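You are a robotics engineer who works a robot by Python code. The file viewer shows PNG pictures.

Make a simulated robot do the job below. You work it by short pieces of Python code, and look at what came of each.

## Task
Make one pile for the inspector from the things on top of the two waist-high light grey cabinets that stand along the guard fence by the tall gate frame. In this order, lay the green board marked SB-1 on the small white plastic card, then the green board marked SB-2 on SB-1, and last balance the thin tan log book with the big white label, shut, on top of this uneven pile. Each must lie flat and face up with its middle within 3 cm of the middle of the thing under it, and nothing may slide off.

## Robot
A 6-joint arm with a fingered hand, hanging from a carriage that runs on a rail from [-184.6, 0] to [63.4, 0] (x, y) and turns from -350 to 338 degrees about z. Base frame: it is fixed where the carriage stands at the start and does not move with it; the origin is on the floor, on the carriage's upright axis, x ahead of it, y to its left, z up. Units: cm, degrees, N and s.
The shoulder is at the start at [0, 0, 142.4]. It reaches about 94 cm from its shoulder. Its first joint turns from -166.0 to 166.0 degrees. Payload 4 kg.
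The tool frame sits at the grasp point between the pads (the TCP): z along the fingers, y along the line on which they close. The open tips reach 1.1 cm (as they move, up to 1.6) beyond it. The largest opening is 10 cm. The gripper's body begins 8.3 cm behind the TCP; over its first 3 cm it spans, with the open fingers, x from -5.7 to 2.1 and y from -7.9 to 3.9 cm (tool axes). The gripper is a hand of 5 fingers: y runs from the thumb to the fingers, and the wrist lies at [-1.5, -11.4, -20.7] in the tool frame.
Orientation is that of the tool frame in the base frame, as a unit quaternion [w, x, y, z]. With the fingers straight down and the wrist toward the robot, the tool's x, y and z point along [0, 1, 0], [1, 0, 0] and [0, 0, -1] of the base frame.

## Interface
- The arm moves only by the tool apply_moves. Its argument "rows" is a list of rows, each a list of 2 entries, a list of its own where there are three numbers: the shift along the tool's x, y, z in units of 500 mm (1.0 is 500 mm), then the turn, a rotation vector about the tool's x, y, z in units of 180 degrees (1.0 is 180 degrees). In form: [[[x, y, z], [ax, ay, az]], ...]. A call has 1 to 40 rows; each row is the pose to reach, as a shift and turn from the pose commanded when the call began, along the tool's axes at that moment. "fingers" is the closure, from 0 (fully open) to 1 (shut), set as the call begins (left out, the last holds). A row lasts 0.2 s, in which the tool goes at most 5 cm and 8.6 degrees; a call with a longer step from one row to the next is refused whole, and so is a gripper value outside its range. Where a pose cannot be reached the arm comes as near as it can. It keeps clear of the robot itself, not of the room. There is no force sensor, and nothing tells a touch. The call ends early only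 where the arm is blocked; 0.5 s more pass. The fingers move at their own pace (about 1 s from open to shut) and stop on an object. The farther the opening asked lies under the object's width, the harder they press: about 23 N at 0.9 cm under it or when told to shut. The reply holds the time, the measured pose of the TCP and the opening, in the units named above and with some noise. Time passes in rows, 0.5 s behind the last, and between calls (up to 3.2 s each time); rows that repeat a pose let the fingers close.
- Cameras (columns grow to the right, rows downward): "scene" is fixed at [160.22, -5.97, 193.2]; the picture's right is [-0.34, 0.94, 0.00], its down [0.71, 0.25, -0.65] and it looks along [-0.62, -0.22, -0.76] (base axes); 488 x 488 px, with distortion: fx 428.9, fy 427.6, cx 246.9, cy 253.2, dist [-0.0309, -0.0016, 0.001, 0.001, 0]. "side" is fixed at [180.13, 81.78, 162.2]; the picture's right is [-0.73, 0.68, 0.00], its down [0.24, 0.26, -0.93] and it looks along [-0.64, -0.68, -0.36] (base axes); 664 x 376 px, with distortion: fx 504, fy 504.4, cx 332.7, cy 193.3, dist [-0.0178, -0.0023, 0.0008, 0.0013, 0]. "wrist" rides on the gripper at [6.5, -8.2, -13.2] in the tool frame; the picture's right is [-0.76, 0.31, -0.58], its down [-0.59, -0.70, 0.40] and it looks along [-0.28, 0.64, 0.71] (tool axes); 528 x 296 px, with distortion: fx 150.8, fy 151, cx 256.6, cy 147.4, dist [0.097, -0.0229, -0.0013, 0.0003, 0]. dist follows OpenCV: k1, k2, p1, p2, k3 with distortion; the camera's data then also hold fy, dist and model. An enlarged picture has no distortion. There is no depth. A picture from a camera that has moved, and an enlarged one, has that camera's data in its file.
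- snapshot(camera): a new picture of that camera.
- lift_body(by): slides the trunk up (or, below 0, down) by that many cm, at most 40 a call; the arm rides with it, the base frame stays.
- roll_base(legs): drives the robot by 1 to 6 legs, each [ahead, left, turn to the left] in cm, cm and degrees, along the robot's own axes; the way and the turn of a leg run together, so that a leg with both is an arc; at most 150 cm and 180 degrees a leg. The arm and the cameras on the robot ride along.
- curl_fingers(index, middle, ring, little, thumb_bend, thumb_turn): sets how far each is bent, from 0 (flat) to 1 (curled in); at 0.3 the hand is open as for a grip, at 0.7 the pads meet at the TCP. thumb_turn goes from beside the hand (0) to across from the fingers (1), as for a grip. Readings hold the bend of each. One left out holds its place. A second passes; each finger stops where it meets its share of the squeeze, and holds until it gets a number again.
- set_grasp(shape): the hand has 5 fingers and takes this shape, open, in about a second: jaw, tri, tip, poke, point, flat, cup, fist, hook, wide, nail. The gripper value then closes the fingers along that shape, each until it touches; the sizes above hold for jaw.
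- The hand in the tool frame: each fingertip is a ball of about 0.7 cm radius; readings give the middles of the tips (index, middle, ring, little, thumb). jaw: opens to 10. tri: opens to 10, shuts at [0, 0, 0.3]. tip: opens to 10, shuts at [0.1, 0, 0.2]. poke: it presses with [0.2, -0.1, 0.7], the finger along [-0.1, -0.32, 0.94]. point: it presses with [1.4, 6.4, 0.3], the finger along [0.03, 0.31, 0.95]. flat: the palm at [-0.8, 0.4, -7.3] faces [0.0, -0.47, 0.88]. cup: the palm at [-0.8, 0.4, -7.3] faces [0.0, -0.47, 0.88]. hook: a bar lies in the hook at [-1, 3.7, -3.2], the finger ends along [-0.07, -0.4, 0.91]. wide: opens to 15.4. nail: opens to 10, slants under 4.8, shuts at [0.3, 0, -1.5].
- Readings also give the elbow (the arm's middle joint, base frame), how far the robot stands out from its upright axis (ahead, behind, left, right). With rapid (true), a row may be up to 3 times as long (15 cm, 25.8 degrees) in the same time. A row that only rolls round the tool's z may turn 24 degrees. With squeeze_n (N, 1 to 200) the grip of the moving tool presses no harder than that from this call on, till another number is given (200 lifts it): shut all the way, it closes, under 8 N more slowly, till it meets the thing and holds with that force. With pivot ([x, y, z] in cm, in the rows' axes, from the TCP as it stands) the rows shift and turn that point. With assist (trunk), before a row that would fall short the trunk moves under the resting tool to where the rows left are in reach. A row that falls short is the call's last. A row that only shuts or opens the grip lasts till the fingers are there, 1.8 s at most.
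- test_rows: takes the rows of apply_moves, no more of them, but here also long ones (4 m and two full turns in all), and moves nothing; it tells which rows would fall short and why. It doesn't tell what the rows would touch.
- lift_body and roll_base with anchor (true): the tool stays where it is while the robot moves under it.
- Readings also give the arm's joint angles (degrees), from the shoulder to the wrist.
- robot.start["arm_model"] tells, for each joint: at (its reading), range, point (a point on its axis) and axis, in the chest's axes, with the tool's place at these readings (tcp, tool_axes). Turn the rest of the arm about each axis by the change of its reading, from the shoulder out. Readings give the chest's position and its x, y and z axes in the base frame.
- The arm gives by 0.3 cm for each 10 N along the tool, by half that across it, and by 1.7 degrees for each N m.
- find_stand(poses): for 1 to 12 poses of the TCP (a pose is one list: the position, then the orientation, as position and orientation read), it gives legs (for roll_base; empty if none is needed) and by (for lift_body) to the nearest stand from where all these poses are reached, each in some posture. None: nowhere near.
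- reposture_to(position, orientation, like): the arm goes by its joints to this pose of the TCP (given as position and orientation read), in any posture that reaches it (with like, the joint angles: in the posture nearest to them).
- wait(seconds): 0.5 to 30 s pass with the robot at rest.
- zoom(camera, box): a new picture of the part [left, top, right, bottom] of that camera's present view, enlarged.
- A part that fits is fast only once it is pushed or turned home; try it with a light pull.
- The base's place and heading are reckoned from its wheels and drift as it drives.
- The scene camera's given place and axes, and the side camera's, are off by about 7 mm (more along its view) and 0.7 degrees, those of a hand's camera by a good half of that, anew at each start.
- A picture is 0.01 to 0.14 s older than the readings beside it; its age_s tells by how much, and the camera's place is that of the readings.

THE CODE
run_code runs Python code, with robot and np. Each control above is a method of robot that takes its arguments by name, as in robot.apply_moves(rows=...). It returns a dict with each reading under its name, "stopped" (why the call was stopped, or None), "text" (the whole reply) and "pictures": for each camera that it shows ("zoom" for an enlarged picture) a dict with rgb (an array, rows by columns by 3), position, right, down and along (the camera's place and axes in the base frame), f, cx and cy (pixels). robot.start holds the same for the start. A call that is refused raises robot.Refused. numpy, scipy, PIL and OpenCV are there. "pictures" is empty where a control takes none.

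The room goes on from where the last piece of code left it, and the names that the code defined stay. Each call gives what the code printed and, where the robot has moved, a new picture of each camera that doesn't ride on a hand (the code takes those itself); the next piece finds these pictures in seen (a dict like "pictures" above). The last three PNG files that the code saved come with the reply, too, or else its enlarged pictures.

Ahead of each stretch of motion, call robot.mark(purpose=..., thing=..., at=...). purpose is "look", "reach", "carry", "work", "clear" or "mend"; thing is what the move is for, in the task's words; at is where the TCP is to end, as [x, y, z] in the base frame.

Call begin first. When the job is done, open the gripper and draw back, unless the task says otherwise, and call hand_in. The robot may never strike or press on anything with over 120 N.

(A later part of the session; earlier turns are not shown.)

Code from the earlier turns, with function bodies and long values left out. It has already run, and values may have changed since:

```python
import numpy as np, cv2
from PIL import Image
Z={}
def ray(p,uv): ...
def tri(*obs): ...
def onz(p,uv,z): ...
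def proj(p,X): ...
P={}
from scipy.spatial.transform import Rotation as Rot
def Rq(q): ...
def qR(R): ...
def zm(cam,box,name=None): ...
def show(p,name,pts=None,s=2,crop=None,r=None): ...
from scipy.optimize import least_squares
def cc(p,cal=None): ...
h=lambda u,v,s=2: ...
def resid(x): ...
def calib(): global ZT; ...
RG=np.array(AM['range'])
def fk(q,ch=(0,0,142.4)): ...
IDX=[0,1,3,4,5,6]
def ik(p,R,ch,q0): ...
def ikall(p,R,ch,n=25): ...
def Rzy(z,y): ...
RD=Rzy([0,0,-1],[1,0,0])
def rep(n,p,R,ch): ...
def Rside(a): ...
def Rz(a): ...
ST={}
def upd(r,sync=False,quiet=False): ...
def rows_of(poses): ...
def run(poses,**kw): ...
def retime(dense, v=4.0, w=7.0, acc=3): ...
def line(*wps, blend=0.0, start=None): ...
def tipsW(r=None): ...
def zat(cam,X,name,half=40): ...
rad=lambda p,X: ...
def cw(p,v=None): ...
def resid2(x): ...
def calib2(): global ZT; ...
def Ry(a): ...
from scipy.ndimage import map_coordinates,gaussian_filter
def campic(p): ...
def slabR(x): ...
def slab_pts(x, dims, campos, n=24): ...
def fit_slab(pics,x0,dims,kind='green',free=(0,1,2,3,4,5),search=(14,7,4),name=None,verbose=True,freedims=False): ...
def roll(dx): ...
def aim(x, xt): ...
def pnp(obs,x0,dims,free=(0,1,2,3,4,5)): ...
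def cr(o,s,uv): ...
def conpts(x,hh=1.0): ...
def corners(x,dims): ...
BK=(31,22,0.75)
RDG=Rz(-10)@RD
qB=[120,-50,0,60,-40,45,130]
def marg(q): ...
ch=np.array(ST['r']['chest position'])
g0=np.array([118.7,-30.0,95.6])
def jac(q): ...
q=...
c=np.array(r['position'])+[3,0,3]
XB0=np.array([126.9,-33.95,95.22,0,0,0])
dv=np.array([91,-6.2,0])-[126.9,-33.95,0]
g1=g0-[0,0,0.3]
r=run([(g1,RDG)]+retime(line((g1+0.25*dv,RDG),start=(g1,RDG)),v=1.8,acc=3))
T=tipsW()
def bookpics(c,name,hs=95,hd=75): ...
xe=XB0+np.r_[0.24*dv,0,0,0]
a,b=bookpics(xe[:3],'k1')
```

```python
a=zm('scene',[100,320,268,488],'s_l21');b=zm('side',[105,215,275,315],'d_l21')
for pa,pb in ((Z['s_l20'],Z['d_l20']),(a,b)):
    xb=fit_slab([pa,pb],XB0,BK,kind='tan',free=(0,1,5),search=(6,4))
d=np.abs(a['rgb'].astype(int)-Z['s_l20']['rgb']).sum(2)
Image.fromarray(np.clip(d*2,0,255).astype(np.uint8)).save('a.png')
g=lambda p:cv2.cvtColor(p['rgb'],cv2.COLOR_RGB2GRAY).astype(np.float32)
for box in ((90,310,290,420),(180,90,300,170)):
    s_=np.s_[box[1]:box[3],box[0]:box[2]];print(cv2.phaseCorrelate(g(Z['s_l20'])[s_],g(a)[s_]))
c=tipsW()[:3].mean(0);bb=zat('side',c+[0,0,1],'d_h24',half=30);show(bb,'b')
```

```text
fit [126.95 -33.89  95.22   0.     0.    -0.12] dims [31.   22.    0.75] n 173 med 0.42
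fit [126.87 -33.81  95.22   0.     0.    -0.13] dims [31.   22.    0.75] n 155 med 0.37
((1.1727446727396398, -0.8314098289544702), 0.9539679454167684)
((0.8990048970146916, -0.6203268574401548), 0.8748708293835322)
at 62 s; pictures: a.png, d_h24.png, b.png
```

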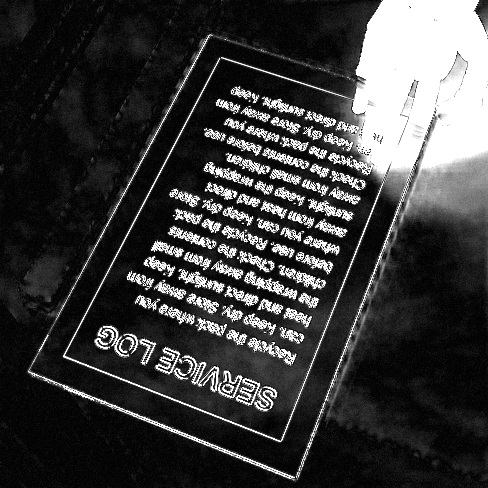

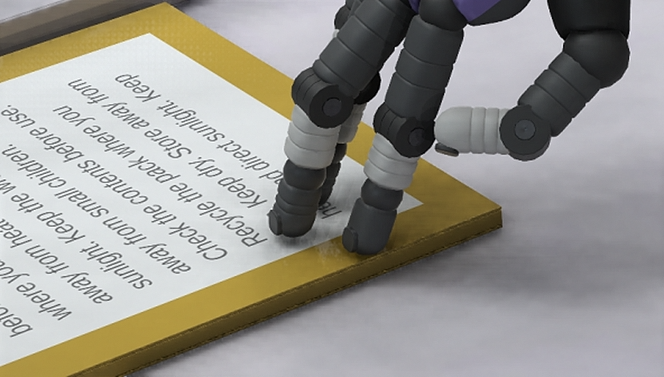

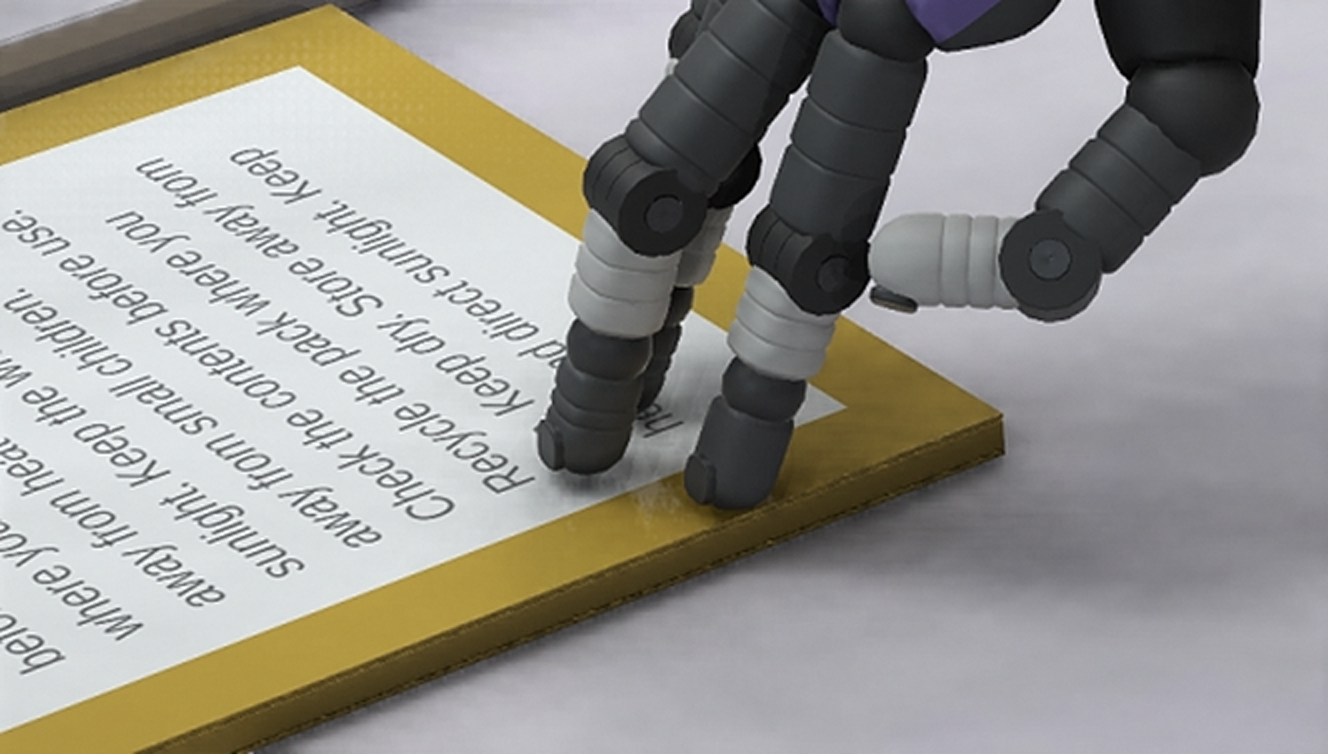

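```python
q00=np.array(ST['r']['joint angles'])
for yaw in (-10,-18,-25):
    R=Rz(yaw)@RD;q=q00;out=[]
    s0=np.array([119,-31.5,95.4])
    for f in (0,.5,.8,.9,.95,1):
        q,e=ik(s0+f*dv,R,ch,q);out.append((f,q[IDX].round(0).astype(int).tolist(),round(e,1),float(np.linalg.svd(jac(q))[1][-1].round(1))))
    print(yaw,out)
RDH=Rz(-15)@Ry(-3)@RD
robot.mark(purpose='mend',thing='tan log book',at=[118.6,-31.0,96.5])
p0=ST['P'].copy()
r=run(retime(line((p0+[0,0,2.5],RDG),(np.array([118.6,-31.0,98.3]),RDH),blend=1.5),v=3.0,acc=2))
r=upd(robot.set_grasp(shape='jaw'));print(tipsW())
```

```text
-10 [(0, [37, 46, 12, -17, -23, -15], np.float64(0.2), 0.0), (0.5, [38, -5, 90, -25, -49, -4], np.float64(0.0), 8.8), (0.8, [38, -26, 107, -23, -45, -6], np.float64(0.0), 5.5), (0.9, [37, -32, 110, -21, -42, -7], np.float64(0.0), 4.0), (0.95, [35, -36, 112, -20, -40, -8], np.float64(0.0), 3.0), (1, [33, -39, 113, -17, -38, -8], np.float64(0.0), 2.0)]
-18 [(0, [35, 38, 27, -11, -29, -8], np.float64(0.0), 3.4), (0.5, [33, -7, 92, -13, -48, -2], np.float64(0.0), 8.4), (0.8, [26, -27, 108, -7, -44, -2], np.float64(0.0), 5.2), (0.9, [19, -33, 111, -1, -40, 0], np.float64(0.0), 3.6), (0.95, [12, -37, 112, 4, -39, 2], np.float64(0.0), 2.8), (1, [-2, -39, 113, 15, -37, 7], np.float64(0.0), 1.9)]
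-25 [(0, [32, 36, 32, -5, -31, -3], np.float64(0.0), 4.6), (0.5, [28, -8, 93, -2, -48, 0], np.float64(0.0), 8.3), (0.8, [16, -27, 108, 8, -44, 2], np.float64(0.0), 5.1), (0.9, [3, -33, 111, 17, -41, 6], np.float64(0.0), 3.7), (0.95, [-9, -36, 112, 26, -40, 10], np.float64(0.0), 2.9), (1, [-30, -38, 112, 41, -42, 18], np.float64(0.0), 2.2)]
t 63.5 stop None pos [118.62, -31.06, 98.18] q [0.022, 0.791, 0.611, 0.019] w 3.72 J [36.4, 30.7, 0.0, 44.8, -17.3, -36.1, -6.3] base [62.21, 0.08, -0.0] chest [62.27, 0.03, 159.94]
   bend [0.3, 0.18, 0.28, 0.3, 1.0, 0.36] tips [[0.58, 5.51, -0.03], [-1.04, 7.57, -0.32], [-2.82, 5.86, 0.11], [-4.34, 5.25, -2.07], [2.91, 3.38, -4.06]]
   cmd [118.6 -31.   98.3] err [ 0.02 -0.06 -0.12] rot err [ 0.09 -0.36  0.37]
t 64.4 stop None pos [118.6, -31.03, 98.17] q [0.022, 0.791, 0.611, 0.019] w 9.98 J [36.3, 30.6, 0.0, 44.9, -17.3, -36.0, -6.4] base [62.21, 0.08, -0.0] chest [62.28, 0.03, 159.94]
   bend [0.3, 0.3, 0.28, 0.31, 0.28, 0.87] tips [[0.58, 5.51, -0.03], [-1.11, 5.8, 0.38], [-2.82, 5.86, 0.11], [-4.43, 5.27, -2.09], [0.27, -5.28, 0.49]]
[[124.07 -31.86  98.52]
 [123.94 -33.57  98.12]
 [123.55 -35.24  98.39]
 [122.45 -36.62 100.55]
 [113.6  -29.44  97.38]]
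at 64 s; pictures: scene, side
```

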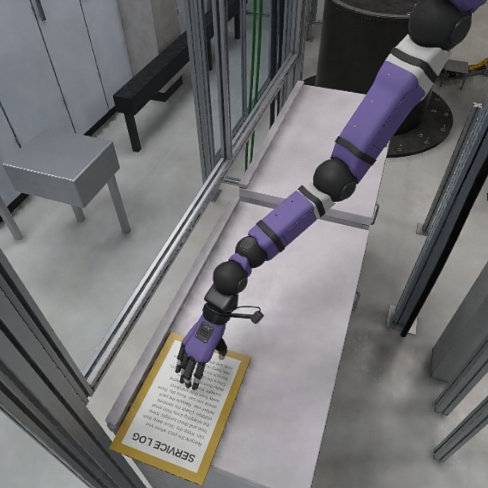

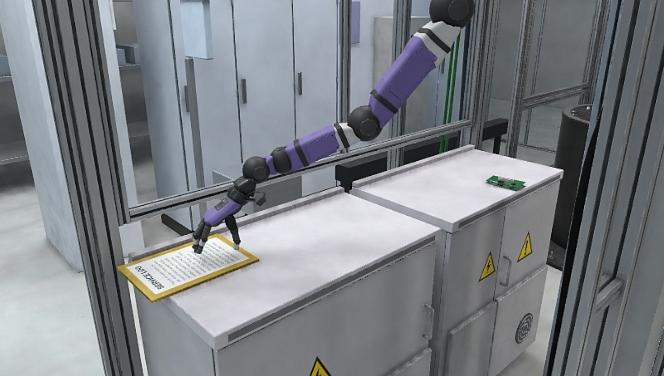

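```python
RDH=Rz(-15)@Ry(-1.5)@RD
g1=np.array([118.7,-31.1,95.5])
robot.mark(purpose='work',thing='tan log book',at=(g1+dv).round(1).tolist())
r=run(retime(line((g1+[0,0,1.1],RDH)),v=0.9,acc=2)+retime(line((g1,RDH),start=(g1+[0,0,1.1],RDH)),v=0.4,acc=1),fingers=0.25)
print(tipsW())
u=dv/np.linalg.norm(dv)
if r['position'][2]-g1[2]<1.2:
    r=run(retime(line((g1+2.5*u,RDH)),v=0.7,acc=2));print(tipsW())
a=zm('scene',[100,320,268,488],'s_l22');b=zm('side',[105,215,275,315],'d_l22')
gr=lambda p:cv2.cvtColor(p['rgb'],cv2.COLOR_RGB2GRAY).astype(np.float32)
s_=np.s_[300:430,90:310];print(cv2.phaseCorrelate(gr(Z['s_l21'])[s_],gr(a)[s_]))
```

```text
t 66.3 stop None pos [119.27, -31.31, 96.4] q [0.001, 0.794, 0.608, 0.003] w 7.57 J [35.4, 37.3, 0.0, 30.4, -14.4, -31.5, -8.6] base [62.2, 0.08, -0.0] chest [62.25, -0.02, 159.97]
   bend [0.41, 0.4, 0.4, 0.4, 0.37, 0.99] tips [[0.64, 4.54, 0.31], [-1.08, 4.55, 0.42], [-2.64, 4.51, -0.05], [-4.33, 4.43, -1.72], [0.09, -4.93, 0.27]]
   cmd [118.7 -31.1  95.5] err [ 0.57 -0.21  0.9 ] rot err [ 0.51  1.11 -0.11]
[[123.82 -31.88  96.12]
 [123.38 -33.54  96.  ]
 [122.94 -35.03  96.46]
 [122.41 -36.65  98.13]
 [114.54 -29.94  96.1 ]]
t 67.8 stop None pos [117.59, -30.11, 96.52] q [0.012, 0.793, 0.609, 0.008] w 6.92 J [35.6, 29.0, 0.0, 45.1, -15.6, -36.2, -7.0] base [62.21, 0.08, -0.0] chest [62.3, -0.06, 159.97]
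   bend [0.41, 0.4, 0.4, 0.4, 0.43, 1.0] tips [[0.64, 4.54, 0.31], [-1.08, 4.55, 0.42], [-2.64, 4.51, -0.05], [-4.33, 4.43, -1.72], [-0.18, -3.6, 0.3]]
   cmd [116.72 -29.57  95.5 ] err [ 0.87 -0.54  1.02] rot err [-0.15 -0.12  0.04]
[[122.15 -30.67  96.34]
 [121.72 -32.33  96.23]
 [121.26 -33.82  96.7 ]
 [120.7  -35.42  98.38]
 [114.08 -29.36  96.12]]
((2.194145992277143, -0.8894755360599191), 0.8568597744914239)
at 68 s; pictures: scene, side, s_l22.png, d_l22.png
```

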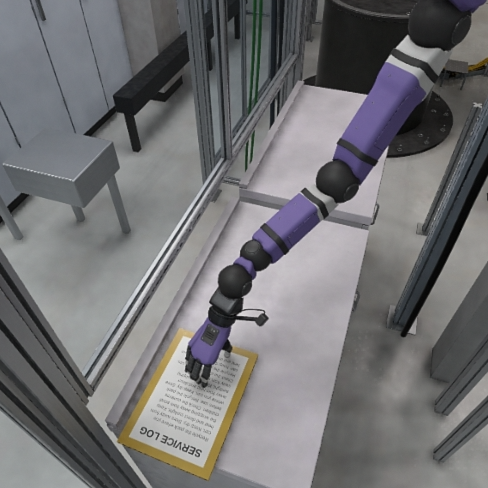

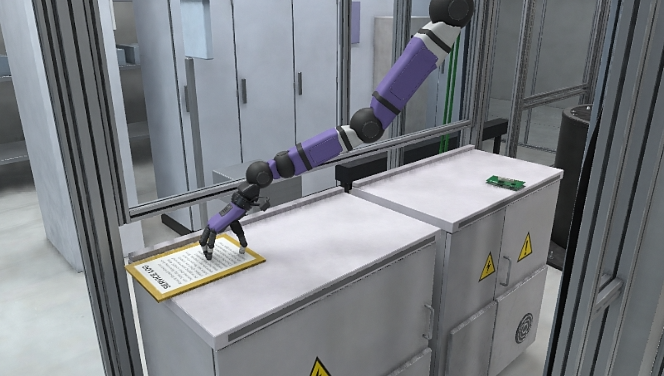

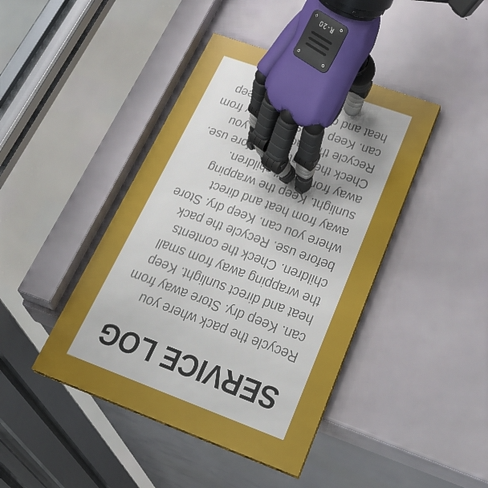

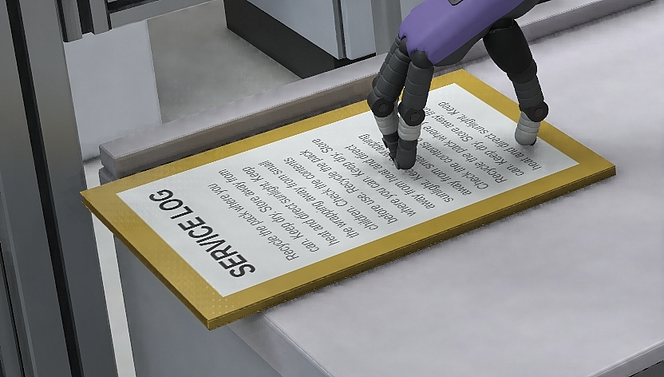

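```python
a=zm('scene',[100,310,278,488],'s_l23');b=zm('side',[105,210,285,315],'d_l23')
xb=fit_slab([a,b],XB0+[-1.3,1.1,0,0,0,0],BK,kind='tan',free=(0,1,5),search=(14,7,4),name='a')
w=robot.snapshot(camera='wrist')['pictures']['wrist'];print(w['position'],ST['P']+ST['R']@[6.5,-8.2,-13.2])
bb=zat('side',[118,-30,99],'d_h25',half=36);show(bb,'b',proj(cc(bb),tipsW()))
```

```text
fit [124.77 -32.47  95.22   0.     0.    -1.35] dims [31.   22.    0.75] n 169 med 0.44
[110.82 -21.47 109.49] [110.15 -21.08 108.48]
at 68 s; pictures: a.png, d_h25.png, b.png
```

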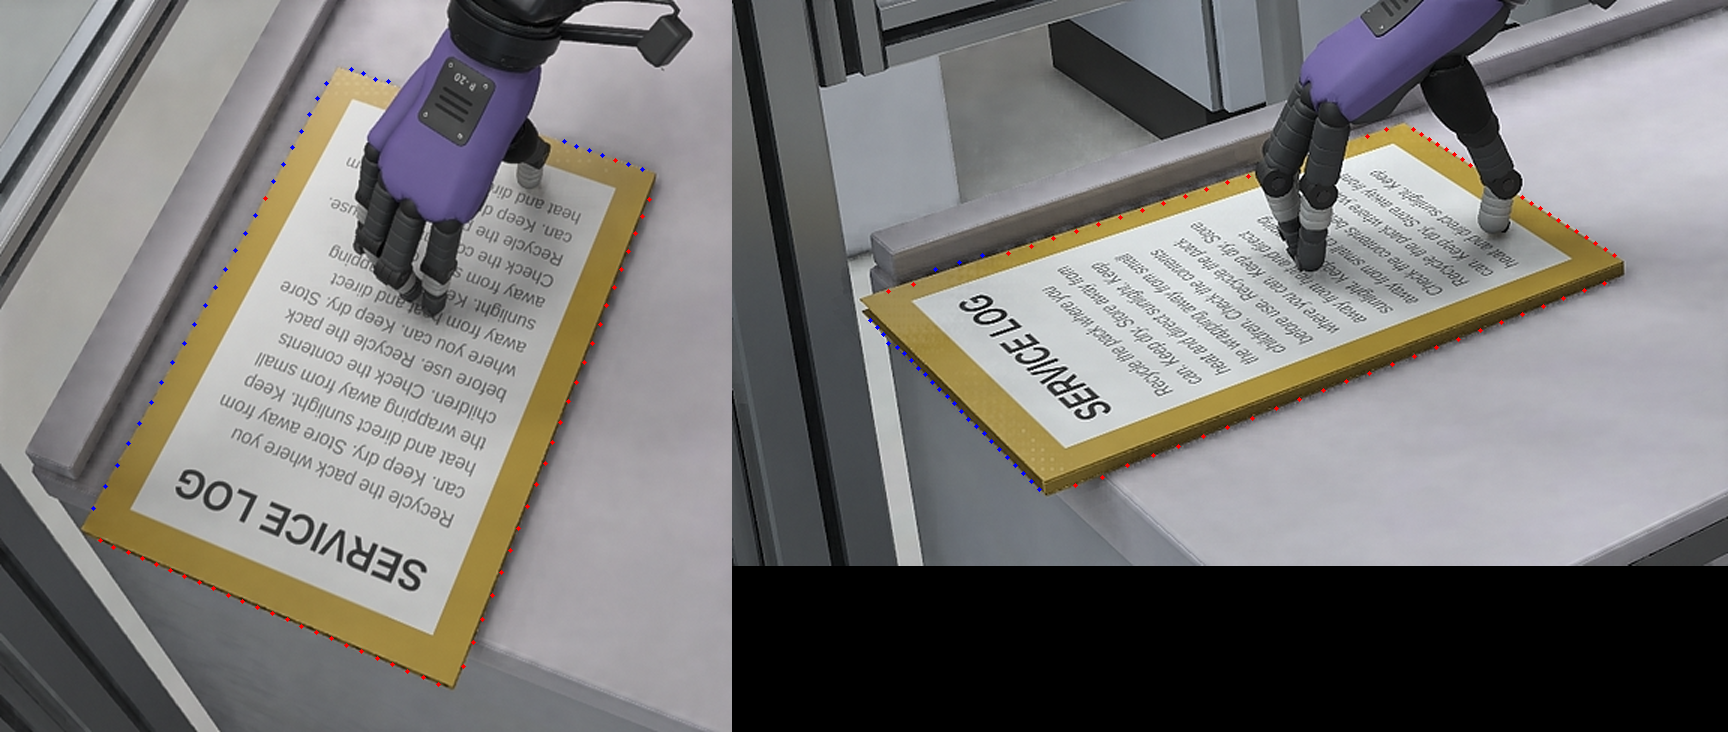

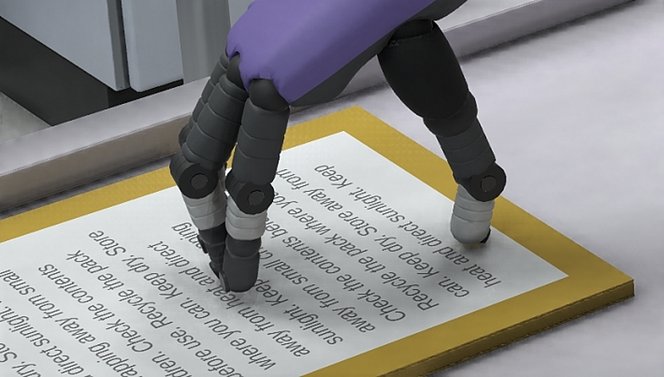

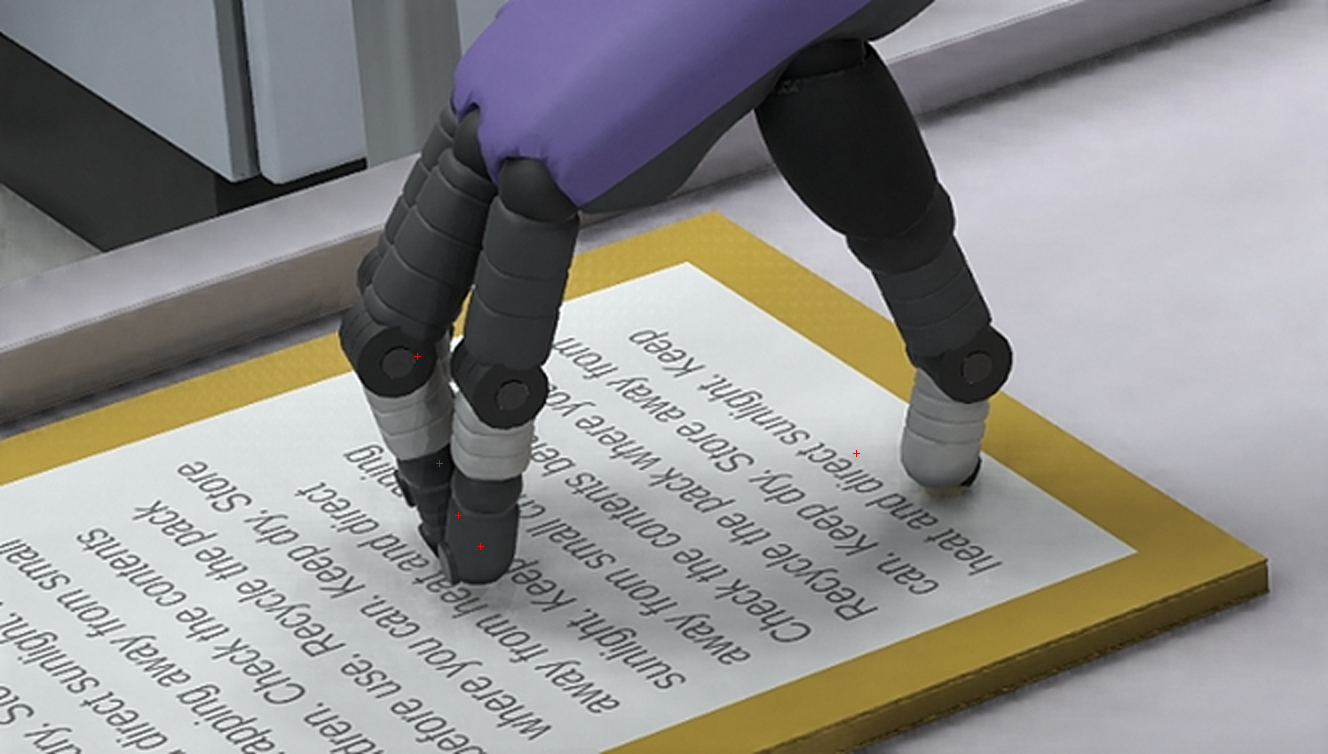

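```python
RDI=Rz(-15)@Ry(1.5)@RD
dv=np.array([91,-6.5,0])-np.r_[xb[:2],0]
p0=ST['P'].copy();p0[2]=95.45
d=line((p0+0.04*dv,RDI),(p0+0.72*dv,RDI))
poses=retime(d,v=1.8,w=1.5,acc=3)
print(robot.test_rows(rows=rows_of(poses))['text'])
r=run(poses);print(tipsW())
xe=xb+np.r_[0.70*dv,0,0,0]
```

```text
every row is in reach
fingertips at the last pose, as now bent (base frame): [[97.0, -11.4, 94.9], [96.6, -13.0, 94.8], [96.2, -14.6, 95.2], [95.8, -16.2, 96.8], [87.5, -9.2, 95.2]]
t 73.1 stop None pos [93.29, -11.27, 96.4] q [0.002, 0.794, 0.608, -0.002] w 7.44 J [31.1, -22.0, 0.0, 105.9, -13.7, -47.2, -2.8] base [62.21, 0.08, -0.0] chest [62.29, -0.04, 159.97]
   bend [0.41, 0.4, 0.4, 0.4, 0.38, 0.99] tips [[0.59, 4.42, 0.26], [-1.08, 4.55, 0.42], [-2.64, 4.51, -0.05], [-4.33, 4.43, -1.72], [-0.02, -4.46, 0.22]]
   cmd [ 92.41 -10.87  95.45] err [ 0.88 -0.4   0.95] rot err [-0.71 -1.41 -0.11]
[[ 97.71 -11.85  96.14]
 [ 97.4  -13.5   95.99]
 [ 96.96 -14.99  96.47]
 [ 96.44 -16.6   98.15]
 [ 88.98 -10.13  96.18]]
at 73 s; pictures: scene, side
```

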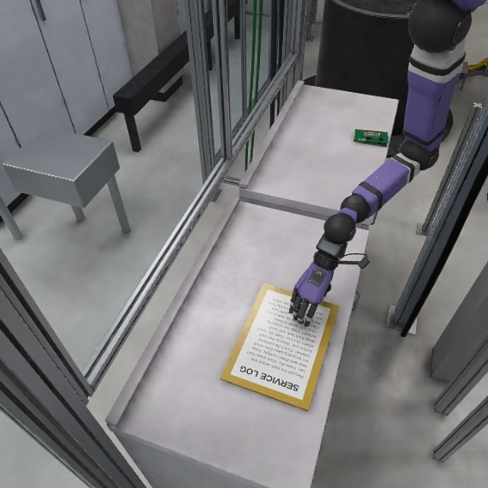

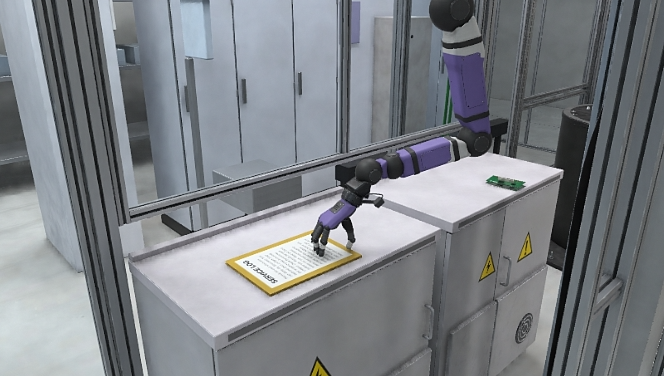

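```python
LAB=None
def fit_book(pics,x0,free=(0,1,2,3,4,5),search=(14,7,4),name=None,dims=None,freedims=False,verbose=True):
    # fits the white label's outline (white inside, tan outside) on the top face
    dims=list(dims or LAB);x=np.array(x0,float);free=list(free)
    for S in search:
        obs=[]
        for p in pics:
            q=campic(p);im=gaussian_filter(p['rgb'].astype(float),(0.7,0.7,0));R=slabR(x);ch=im[...,0]-im[...,2];bl=im[...,2]
            for l,tv,ov in slab_pts(x,(dims[0],dims[1],0),q['position'],n=30):
                X=x[:3]+R@l;uv,u2,u3=proj(q,np.array([X,X+.1*R@tv,X+.1*R@ov]));t=(u2-uv)/np.linalg.norm(u2-uv);nn=np.array([-t[1],t[0]]);nn*=np.sign(nn@(u3-uv))
                ss=np.arange(-S-4,S+4.01,.25);pp=uv+ss[:,None]*nn
                if pp.min()<2 or pp[:,0].max()>im.shape[1]-3 or pp[:,1].max()>im.shape[0]-3: continue
                sm=lambda A:np.mean([map_coordinates(A,[(pp+k*t)[:,1],(pp+k*t)[:,0]],order=1) for k in(-1.5,0,1.5)],0)
                pc,pb=sm(ch),sm(bl);gc=np.gradient(pc,ss);i=16+np.argmax(gc[16:-16])
                if gc[i]<6 or pc[i+12]<35 or pb[i-12]<95: continue
                gq=-np.gradient(pb,ss);i=i-4+np.argmax(gq[i-4:i+5]);wv=np.clip(gq[i-8:i+9]-.4*gq[i],0,None)
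                if wv.sum()<=0: continue
                obs.append((q,l/np.array([dims[0],dims[1],1]),uv+(wv*ss[i-8:i+9]).sum()/wv.sum()*nn,nn,id(p)))
        def f(y):
            xx=x.copy();xx[free]=y[:len(free)];R=slabR(xx);dd=np.array([*(y[-2:] if freedims else dims[:2]),1])
            return np.array([(proj(q,xx[:3]+R@(l*dd))[0]-uv)@nn for q,l,uv,nn,_ in obs])
        s=least_squares(f,np.r_[x[free],dims[:2] if freedims else []],loss='soft_l1' if S>5 else 'cauchy',f_scale=0.7);x[free]=s.x[:len(free)]
        if freedims: dims[:2]=s.x[-2:]
    if verbose: print('book',x,'label',np.array(dims[:2]),'n',len(obs),'med',np.median(np.abs(s.fun)).round(2))
    if name:
        ims=[]
        for p in pics:
            im=cv2.resize(p['rgb'],None,fx=1.5,fy=1.5,interpolation=cv2.INTER_CUBIC)
            for (q,l,uv,nn,i),e in zip(obs,s.fun):
                if i==id(p): cv2.circle(im,tuple(np.round((uv+.5)*1.5-.5).astype(int)),2,(255,0,0) if abs(e)<1 else (0,0,255),-1)
            for uv in proj(campic(p),corners(x,np.array(BK))): cv2.drawMarker(im,tuple(np.round((uv+.5)*1.5-.5).astype(int)),(0,255,0),cv2.MARKER_CROSS,9,1)
            ims.append(im)
        H=max(i.shape[0] for i in ims);Image.fromarray(np.hstack([np.pad(i,((0,H-i.shape[0]),(0,0),(0,0))) for i in ims])).save(name+'.png')
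    return (x,dims) if freedims else x
print(np.array([onz(cc(Z['s_l20']),uv,95.22) for uv in [(219,58),(408,117),(281,441),(63,356)]])-XB0[:3])
x,LAB=fit_book([Z['s_l20'],Z['d_l20']],XB0,dims=(27,18),freedims=True,name='b')
print('outer centre',P['book'].mean(0))
sc=dict(seen['scene'],cam='scene');pts=np.array([onz(cc(sc),uv,95.22) for uv in [(263,283),(339,305),(308,409),(221,378)]]);print(pts)
xe=np.r_[pts.mean(0),0,0,np.degrees(np.arctan2(*(pts[2]+pts[3]-pts[0]-pts[1])[1::-1]))]
a,b=bookpics(xe[:3],'k2',hs=80,hd=62);xb=fit_book([a,b],xe,name='a')
```

```text
[[-13.65  -9.08   0.  ]
 [-13.78   9.07   0.  ]
 [ 13.63   9.07   0.  ]
 [ 13.66  -9.13   0.  ]]
book [126.91 -34.    95.25   0.06  -0.01  -0.04] label [27.44 18.18] n 240 med 0.15
outer centre [126.91 -33.94  95.24]
[[ 88.06 -27.13  95.22]
 [ 88.49  -5.1   95.22]
 [119.47  -6.1   95.22]
 [118.95 -27.84  95.22]]
book [103.86 -16.6   95.26   0.06  -0.08  -1.78] label [27.44 18.18] n 217 med 0.11
at 73 s; pictures: s_k2.png, d_k2.png, a.png
```

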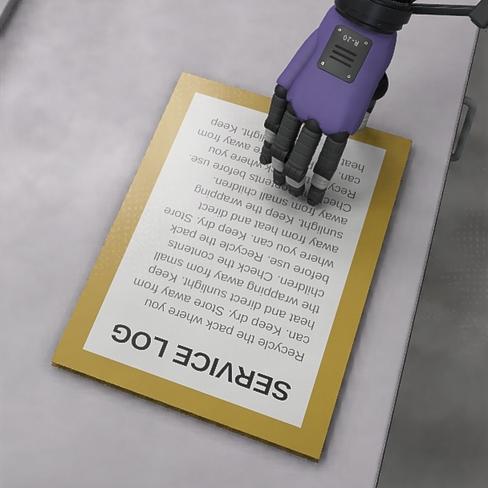

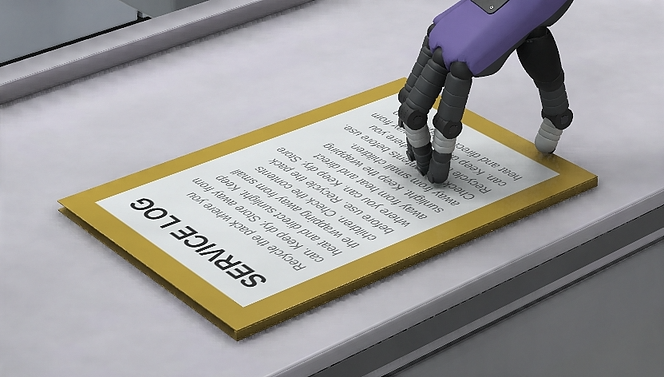

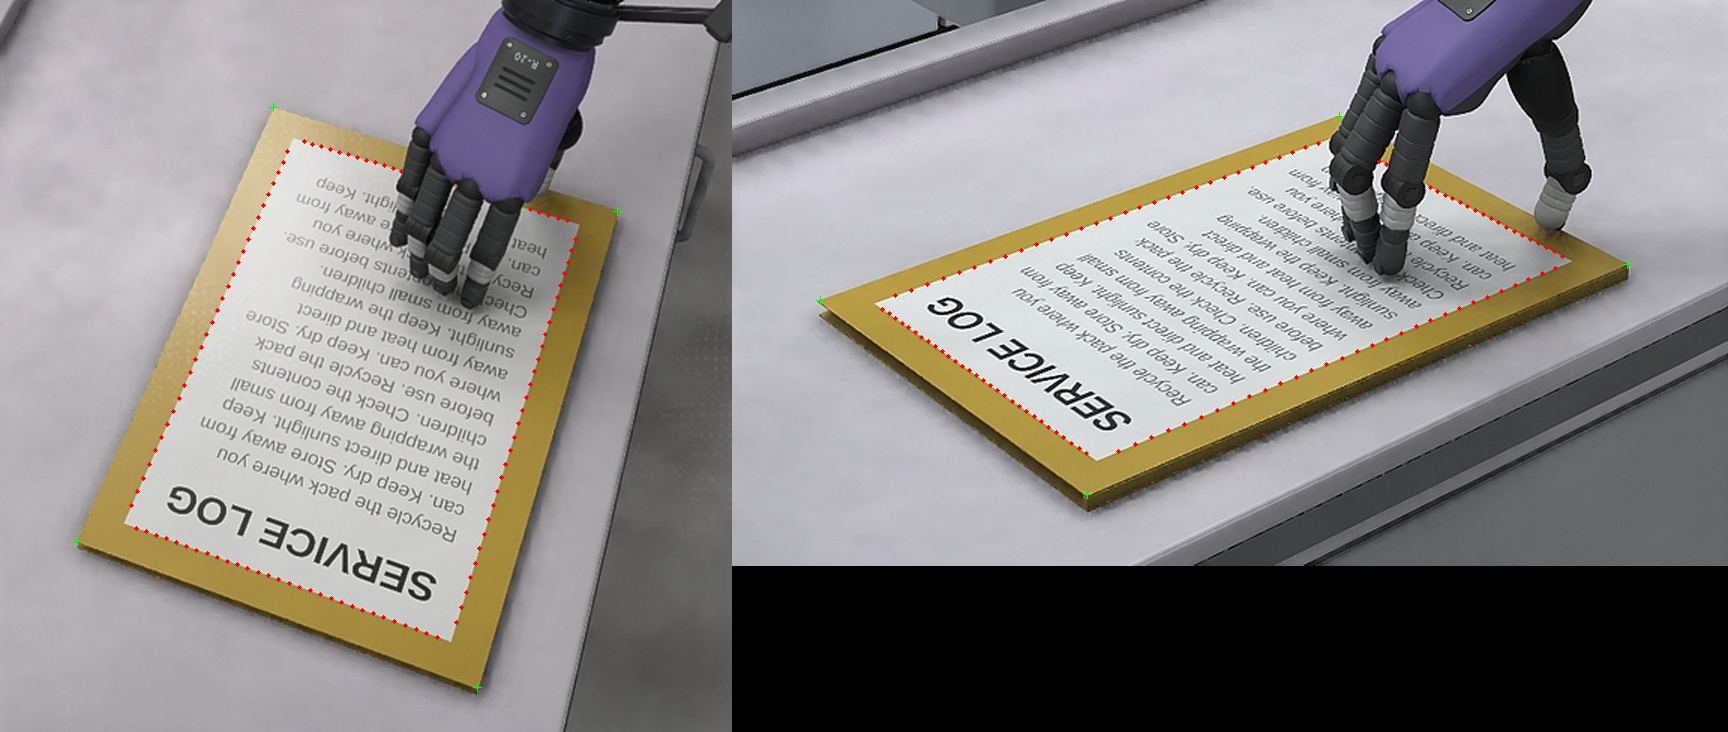

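```python
p0=ST['P'].copy();g2=np.array([xb[0]+2.5,xb[1]-2.3,95.45])
XF=np.array([86.0,-6.5,0]);dv=XF-np.r_[xb[:2],0]
robot.mark(purpose='work',thing='tan log book',at=(g2+dv).round(1).tolist())
up=np.array([0,0,2.6])
poses=retime(line((p0+up+[0.8,-0.4,0],RDI),(g2+up,RDI),(g2+[0,0,1.2],RDI),blend=0.8),v=3.0,acc=3)
poses+=[(g2+[0,0,0.8],RDI),(g2+[0,0,0.4],RDI),(g2,RDI)]
poses+=retime(line((g2+dv,RDI),start=(g2,RDI)),v=1.6,acc=3)
print(len(poses),robot.test_rows(rows=rows_of(poses))['text'])
r=run(poses);print(tipsW())
```

```text
27 every row is in reach
fingertips at the last pose, as now bent (base frame): [[93.0, -9.3, 94.9], [92.7, -11.0, 94.8], [92.3, -12.5, 95.2], [91.9, -14.1, 96.8], [84.3, -7.6, 95.2]]
t 78.9 stop None pos [89.38, -9.29, 96.36] q [-0.003, 0.794, 0.607, -0.004] w 7.26 J [32.3, -28.4, 0.0, 110.1, -14.3, -45.5, -3.8] base [62.21, 0.08, -0.0] chest [62.29, -0.03, 159.97]
   bend [0.41, 0.4, 0.4, 0.4, 0.4, 0.99] tips [[0.59, 4.42, 0.26], [-1.07, 4.45, 0.28], [-2.64, 4.51, -0.05], [-4.33, 4.43, -1.72], [0.03, -4.49, 0.26]]
   cmd [88.5  -8.8  95.45] err [ 0.88 -0.49  0.91] rot err [-0.4  -0.87 -0.2 ]
[[ 93.8   -9.88  96.06]
 [ 93.39 -11.49  96.04]
 [ 93.04 -13.02  96.37]
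 [ 92.54 -14.63  98.05]
 [ 85.05  -8.08  96.14]]
at 79 s; pictures: scene, side
```

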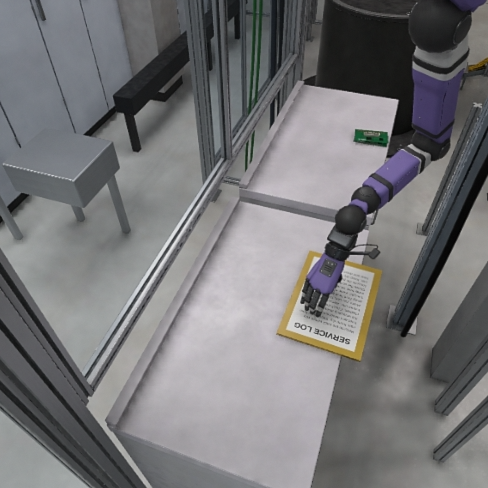

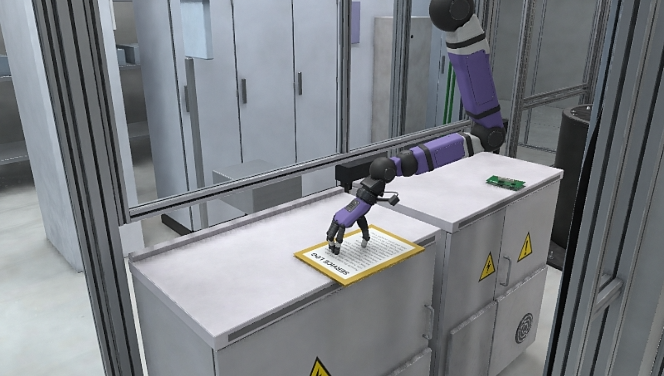

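```python
def guess_book(p,z=95.25):
    im=p['rgb'].astype(int);m=((im[...,0]-im[...,2]>45)&(im[...,0]>90)&(im[...,0]>=im[...,1])).astype(np.uint8)
    n,lb,st,_=cv2.connectedComponentsWithStats(cv2.dilate(m,np.ones((3,3))));keep=[i for i in range(1,n) if st[i,4]>0.15*st[1:,4].max()]
    vv,uu=np.nonzero(np.isin(lb,keep)&(m>0));q=cc(p)
    d=((uu-q['cx'])/q['f'])[:,None]*q['right']+((vv-q['cy'])/q['f'])[:,None]*q['down']+q['along'];X=q['position']+d*((z-q['position'][2])/d[:,2])[:,None]
    (cx,cy),(w_,h_),an=cv2.minAreaRect(X[:,:2].astype(np.float32))
    if w_<h_: an+=90
    an=(an+90)%180-90;print('guess',round(cx,1),round(cy,1),round(w_,1),round(h_,1),round(an,1));return np.array([cx,cy,z,0,0,an])
a,b=bookpics([88,-8,95],'k3',hs=75,hd=58);xb=fit_book([a,b],guess_book(a),name='a')
```

```text
guess 87.5 -7.2 22.1 31.5 -2.3
book [87.38 -7.19 95.27  0.09 -0.11 -2.26] label [27.44 18.18] n 217 med 0.12
at 79 s; pictures: s_k3.png, d_k3.png, a.png
```

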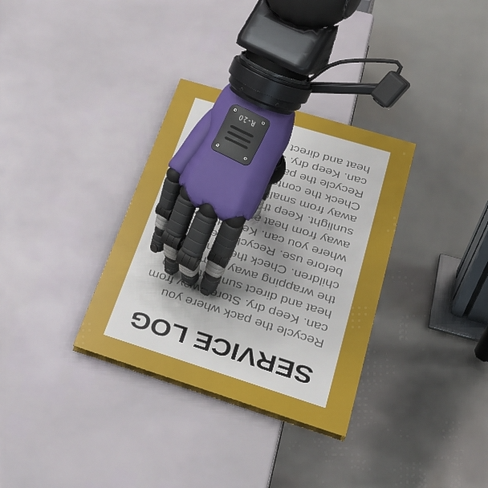

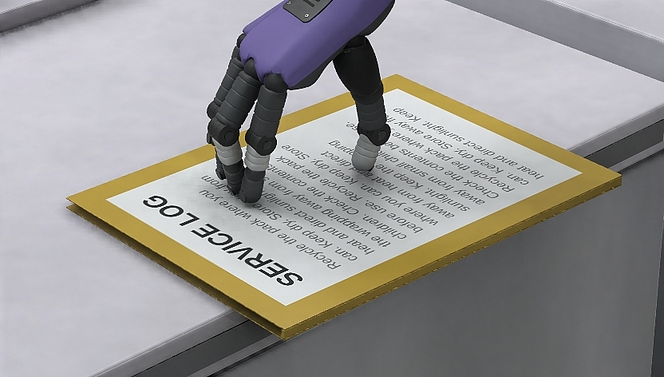

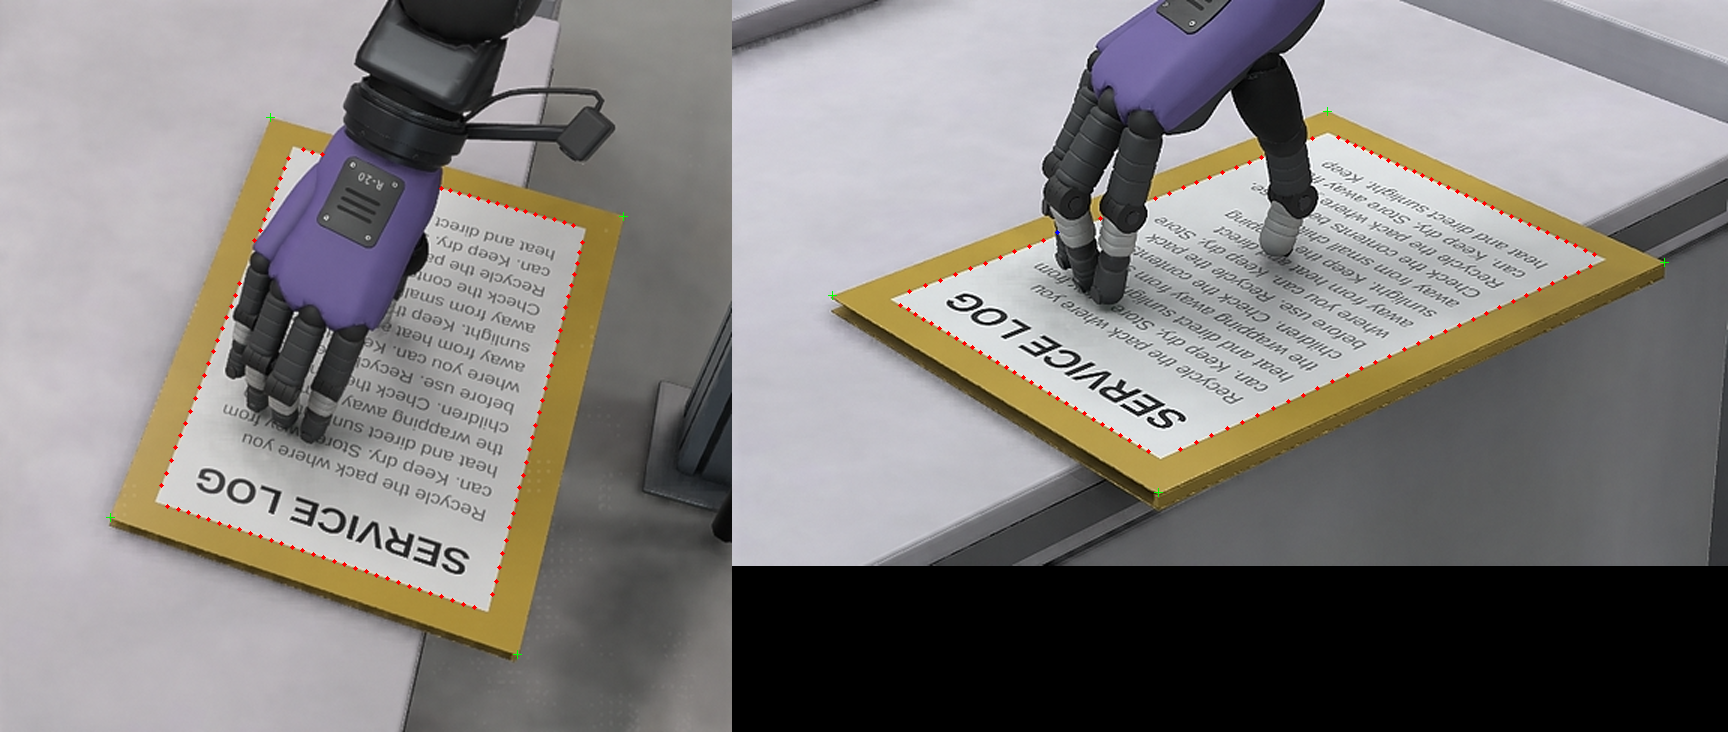

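```python
for a_ in (20,25):
  for psi in (10,18):
    for zc in (147,150,153,156):
      out=[]
      for dx in (12,16,20,24):
        R=Rz(psi)@Rside(a_);ch=np.array([-dx,0,zc]);ms=[]
        for p in (np.array([0,1.1,94.85])-6*Rz(psi)@[0,-1,0],np.array([0,1.1,94.85]),np.array([0,1.1,97.5]),np.array([0,-4,99.5])):
            q,e=ik(p,R,ch,qB);ms.append(int(marg(q)) if e<0.05 else -99)
        out.append(f"dx{dx}:{ms}")
      print(a_,psi,zc,' '.join(out))
```

```text
20 10 147 dx12:[-99, -99, -99, -99] dx16:[-99, -99, -99, -99] dx20:[0, -99, -99, -99] dx24:[2, 0, -99, -99]
20 10 150 dx12:[2, 3, -99, -99] dx16:[4, 4, -99, -99] dx20:[6, 5, 0, -99] dx24:[10, 7, 1, -99]
20 10 153 dx12:[8, 8, 3, 2] dx16:[11, 9, 4, 2] dx20:[-99, 12, 6, 2] dx24:[-99, 15, 8, 3]
20 10 156 dx12:[17, 14, 9, 7] dx16:[-99, 17, 10, 7] dx20:[-99, -99, 13, 8] dx24:[-99, -99, 13, 9]
20 18 147 dx12:[-99, -99, -99, -99] dx16:[-99, -99, -99, -99] dx20:[-99, 0, -99, -99] dx24:[0, 0, -99, -99]
20 18 150 dx12:[2, 3, -99, -99] dx16:[3, 4, 0, -99] dx20:[5, 5, 0, -99] dx24:[7, 6, 1, -99]
20 18 153 dx12:[8, 8, 4, 3] dx16:[10, 10, 5, 3] dx20:[13, 11, 6, 3] dx24:[-99, 13, 7, 4]
20 18 156 dx12:[15, 14, 9, 7] dx16:[20, 16, 10, 8] dx20:[-99, 19, 12, 8] dx24:[-99, -99, 14, 9]
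25 10 147 dx12:[1, 1, -99, -99] dx16:[3, 3, -99, -99] dx20:[6, 4, -99, -99] dx24:[-99, 6, 1, -99]
25 10 150 dx12:[7, 7, 2, 1] dx16:[11, 8, 3, 1] dx20:[-99, 11, 5, 2] dx24:[-99, 6, 7, 2]
25 10 153 dx12:[-99, 13, 7, 5] dx16:[-99, 16, 9, 6] dx20:[-99, -99, 12, 7] dx24:[-99, -99, 0, 8]
25 10 156 dx12:[-99, 22, 14, 10] dx16:[-99, -99, 17, 12] dx20:[-99, -99, -99, 13] dx24:[-99, -99, -99, 14]
25 18 147 dx12:[1, 2, -99, -99] dx16:[2, 3, -99, -99] dx20:[4, 4, -99, -99] dx24:[7, 6, 0, -99]
25 18 150 dx12:[7, 7, 2, 1] dx16:[9, 8, 3, 2] dx20:[13, 10, 5, 2] dx24:[-99, 13, 6, 3]
25 18 153 dx12:[14, 13, 8, 6] dx16:[-99, 15, 9, 7] dx20:[-99, 18, 11, 7] dx24:[-99, -99, 14, 8]
25 18 156 dx12:[-99, 21, 14, 11] dx16:[-99, -99, 16, 12] dx20:[-99, -99, 16, 13] dx24:[-99, -99, -99, 15]
at 79 s; pictures: none, as the robot has not moved
```

```python
p0=ST['P'].copy();g3=p0+[-1.95,0.92,0]
robot.mark(purpose='work',thing='tan log book',at=g3.round(1).tolist())
poses=retime(line((g3,RDI)),v=0.7,acc=2)+[(g3,RDI),(g3+[0.3,-0.17,0.5],RDI),(g3+[0.7,-0.4,1.2],RDI)]
top=g3+[1.0,0.5,9]
poses+=retime(line((top,RDI),start=poses[-1]),v=2.6,acc=2)
print(robot.test_rows(rows=rows_of(poses))['text'])
r=run(poses)
a,b=bookpics([86,-7,95],'k4',hs=75,hd=58);xb=fit_book([a,b],xb+[-1.9,0.9,0,0,0,0],name='a')
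```

```text
every row is in reach
fingertips at the last pose, as now bent (base frame): [[92.0, -7.9, 103.9], [91.7, -9.6, 103.9], [91.3, -11.1, 104.2], [90.9, -12.7, 105.8], [83.3, -6.2, 104.1]]
t 81.9 stop None pos [87.66, -7.32, 104.27] q [-0.009, 0.794, 0.608, -0.006] w 7.25 J [31.7, -33.3, 0.0, 127.0, -18.3, -57.8, 2.0] base [62.21, 0.08, -0.0] chest [62.2, 0.01, 159.96]
   bend [0.41, 0.4, 0.4, 0.4, 0.39, 0.99] tips [[0.59, 4.42, 0.26], [-1.16, 4.38, 0.42], [-2.64, 4.51, -0.05], [-4.33, 4.43, -1.72], [0.01, -4.48, 0.23]]
   cmd [ 87.55  -7.38 104.45] err [ 0.11  0.06 -0.18] rot err [ 0.01 -0.28 -0.12]
book [85.89 -6.47 95.28  0.08 -0.1  -2.58] label [27.44 18.18] n 222 med 0.11
at 82 s; pictures: scene, side, s_k4.png, d_k4.png, a.png
```

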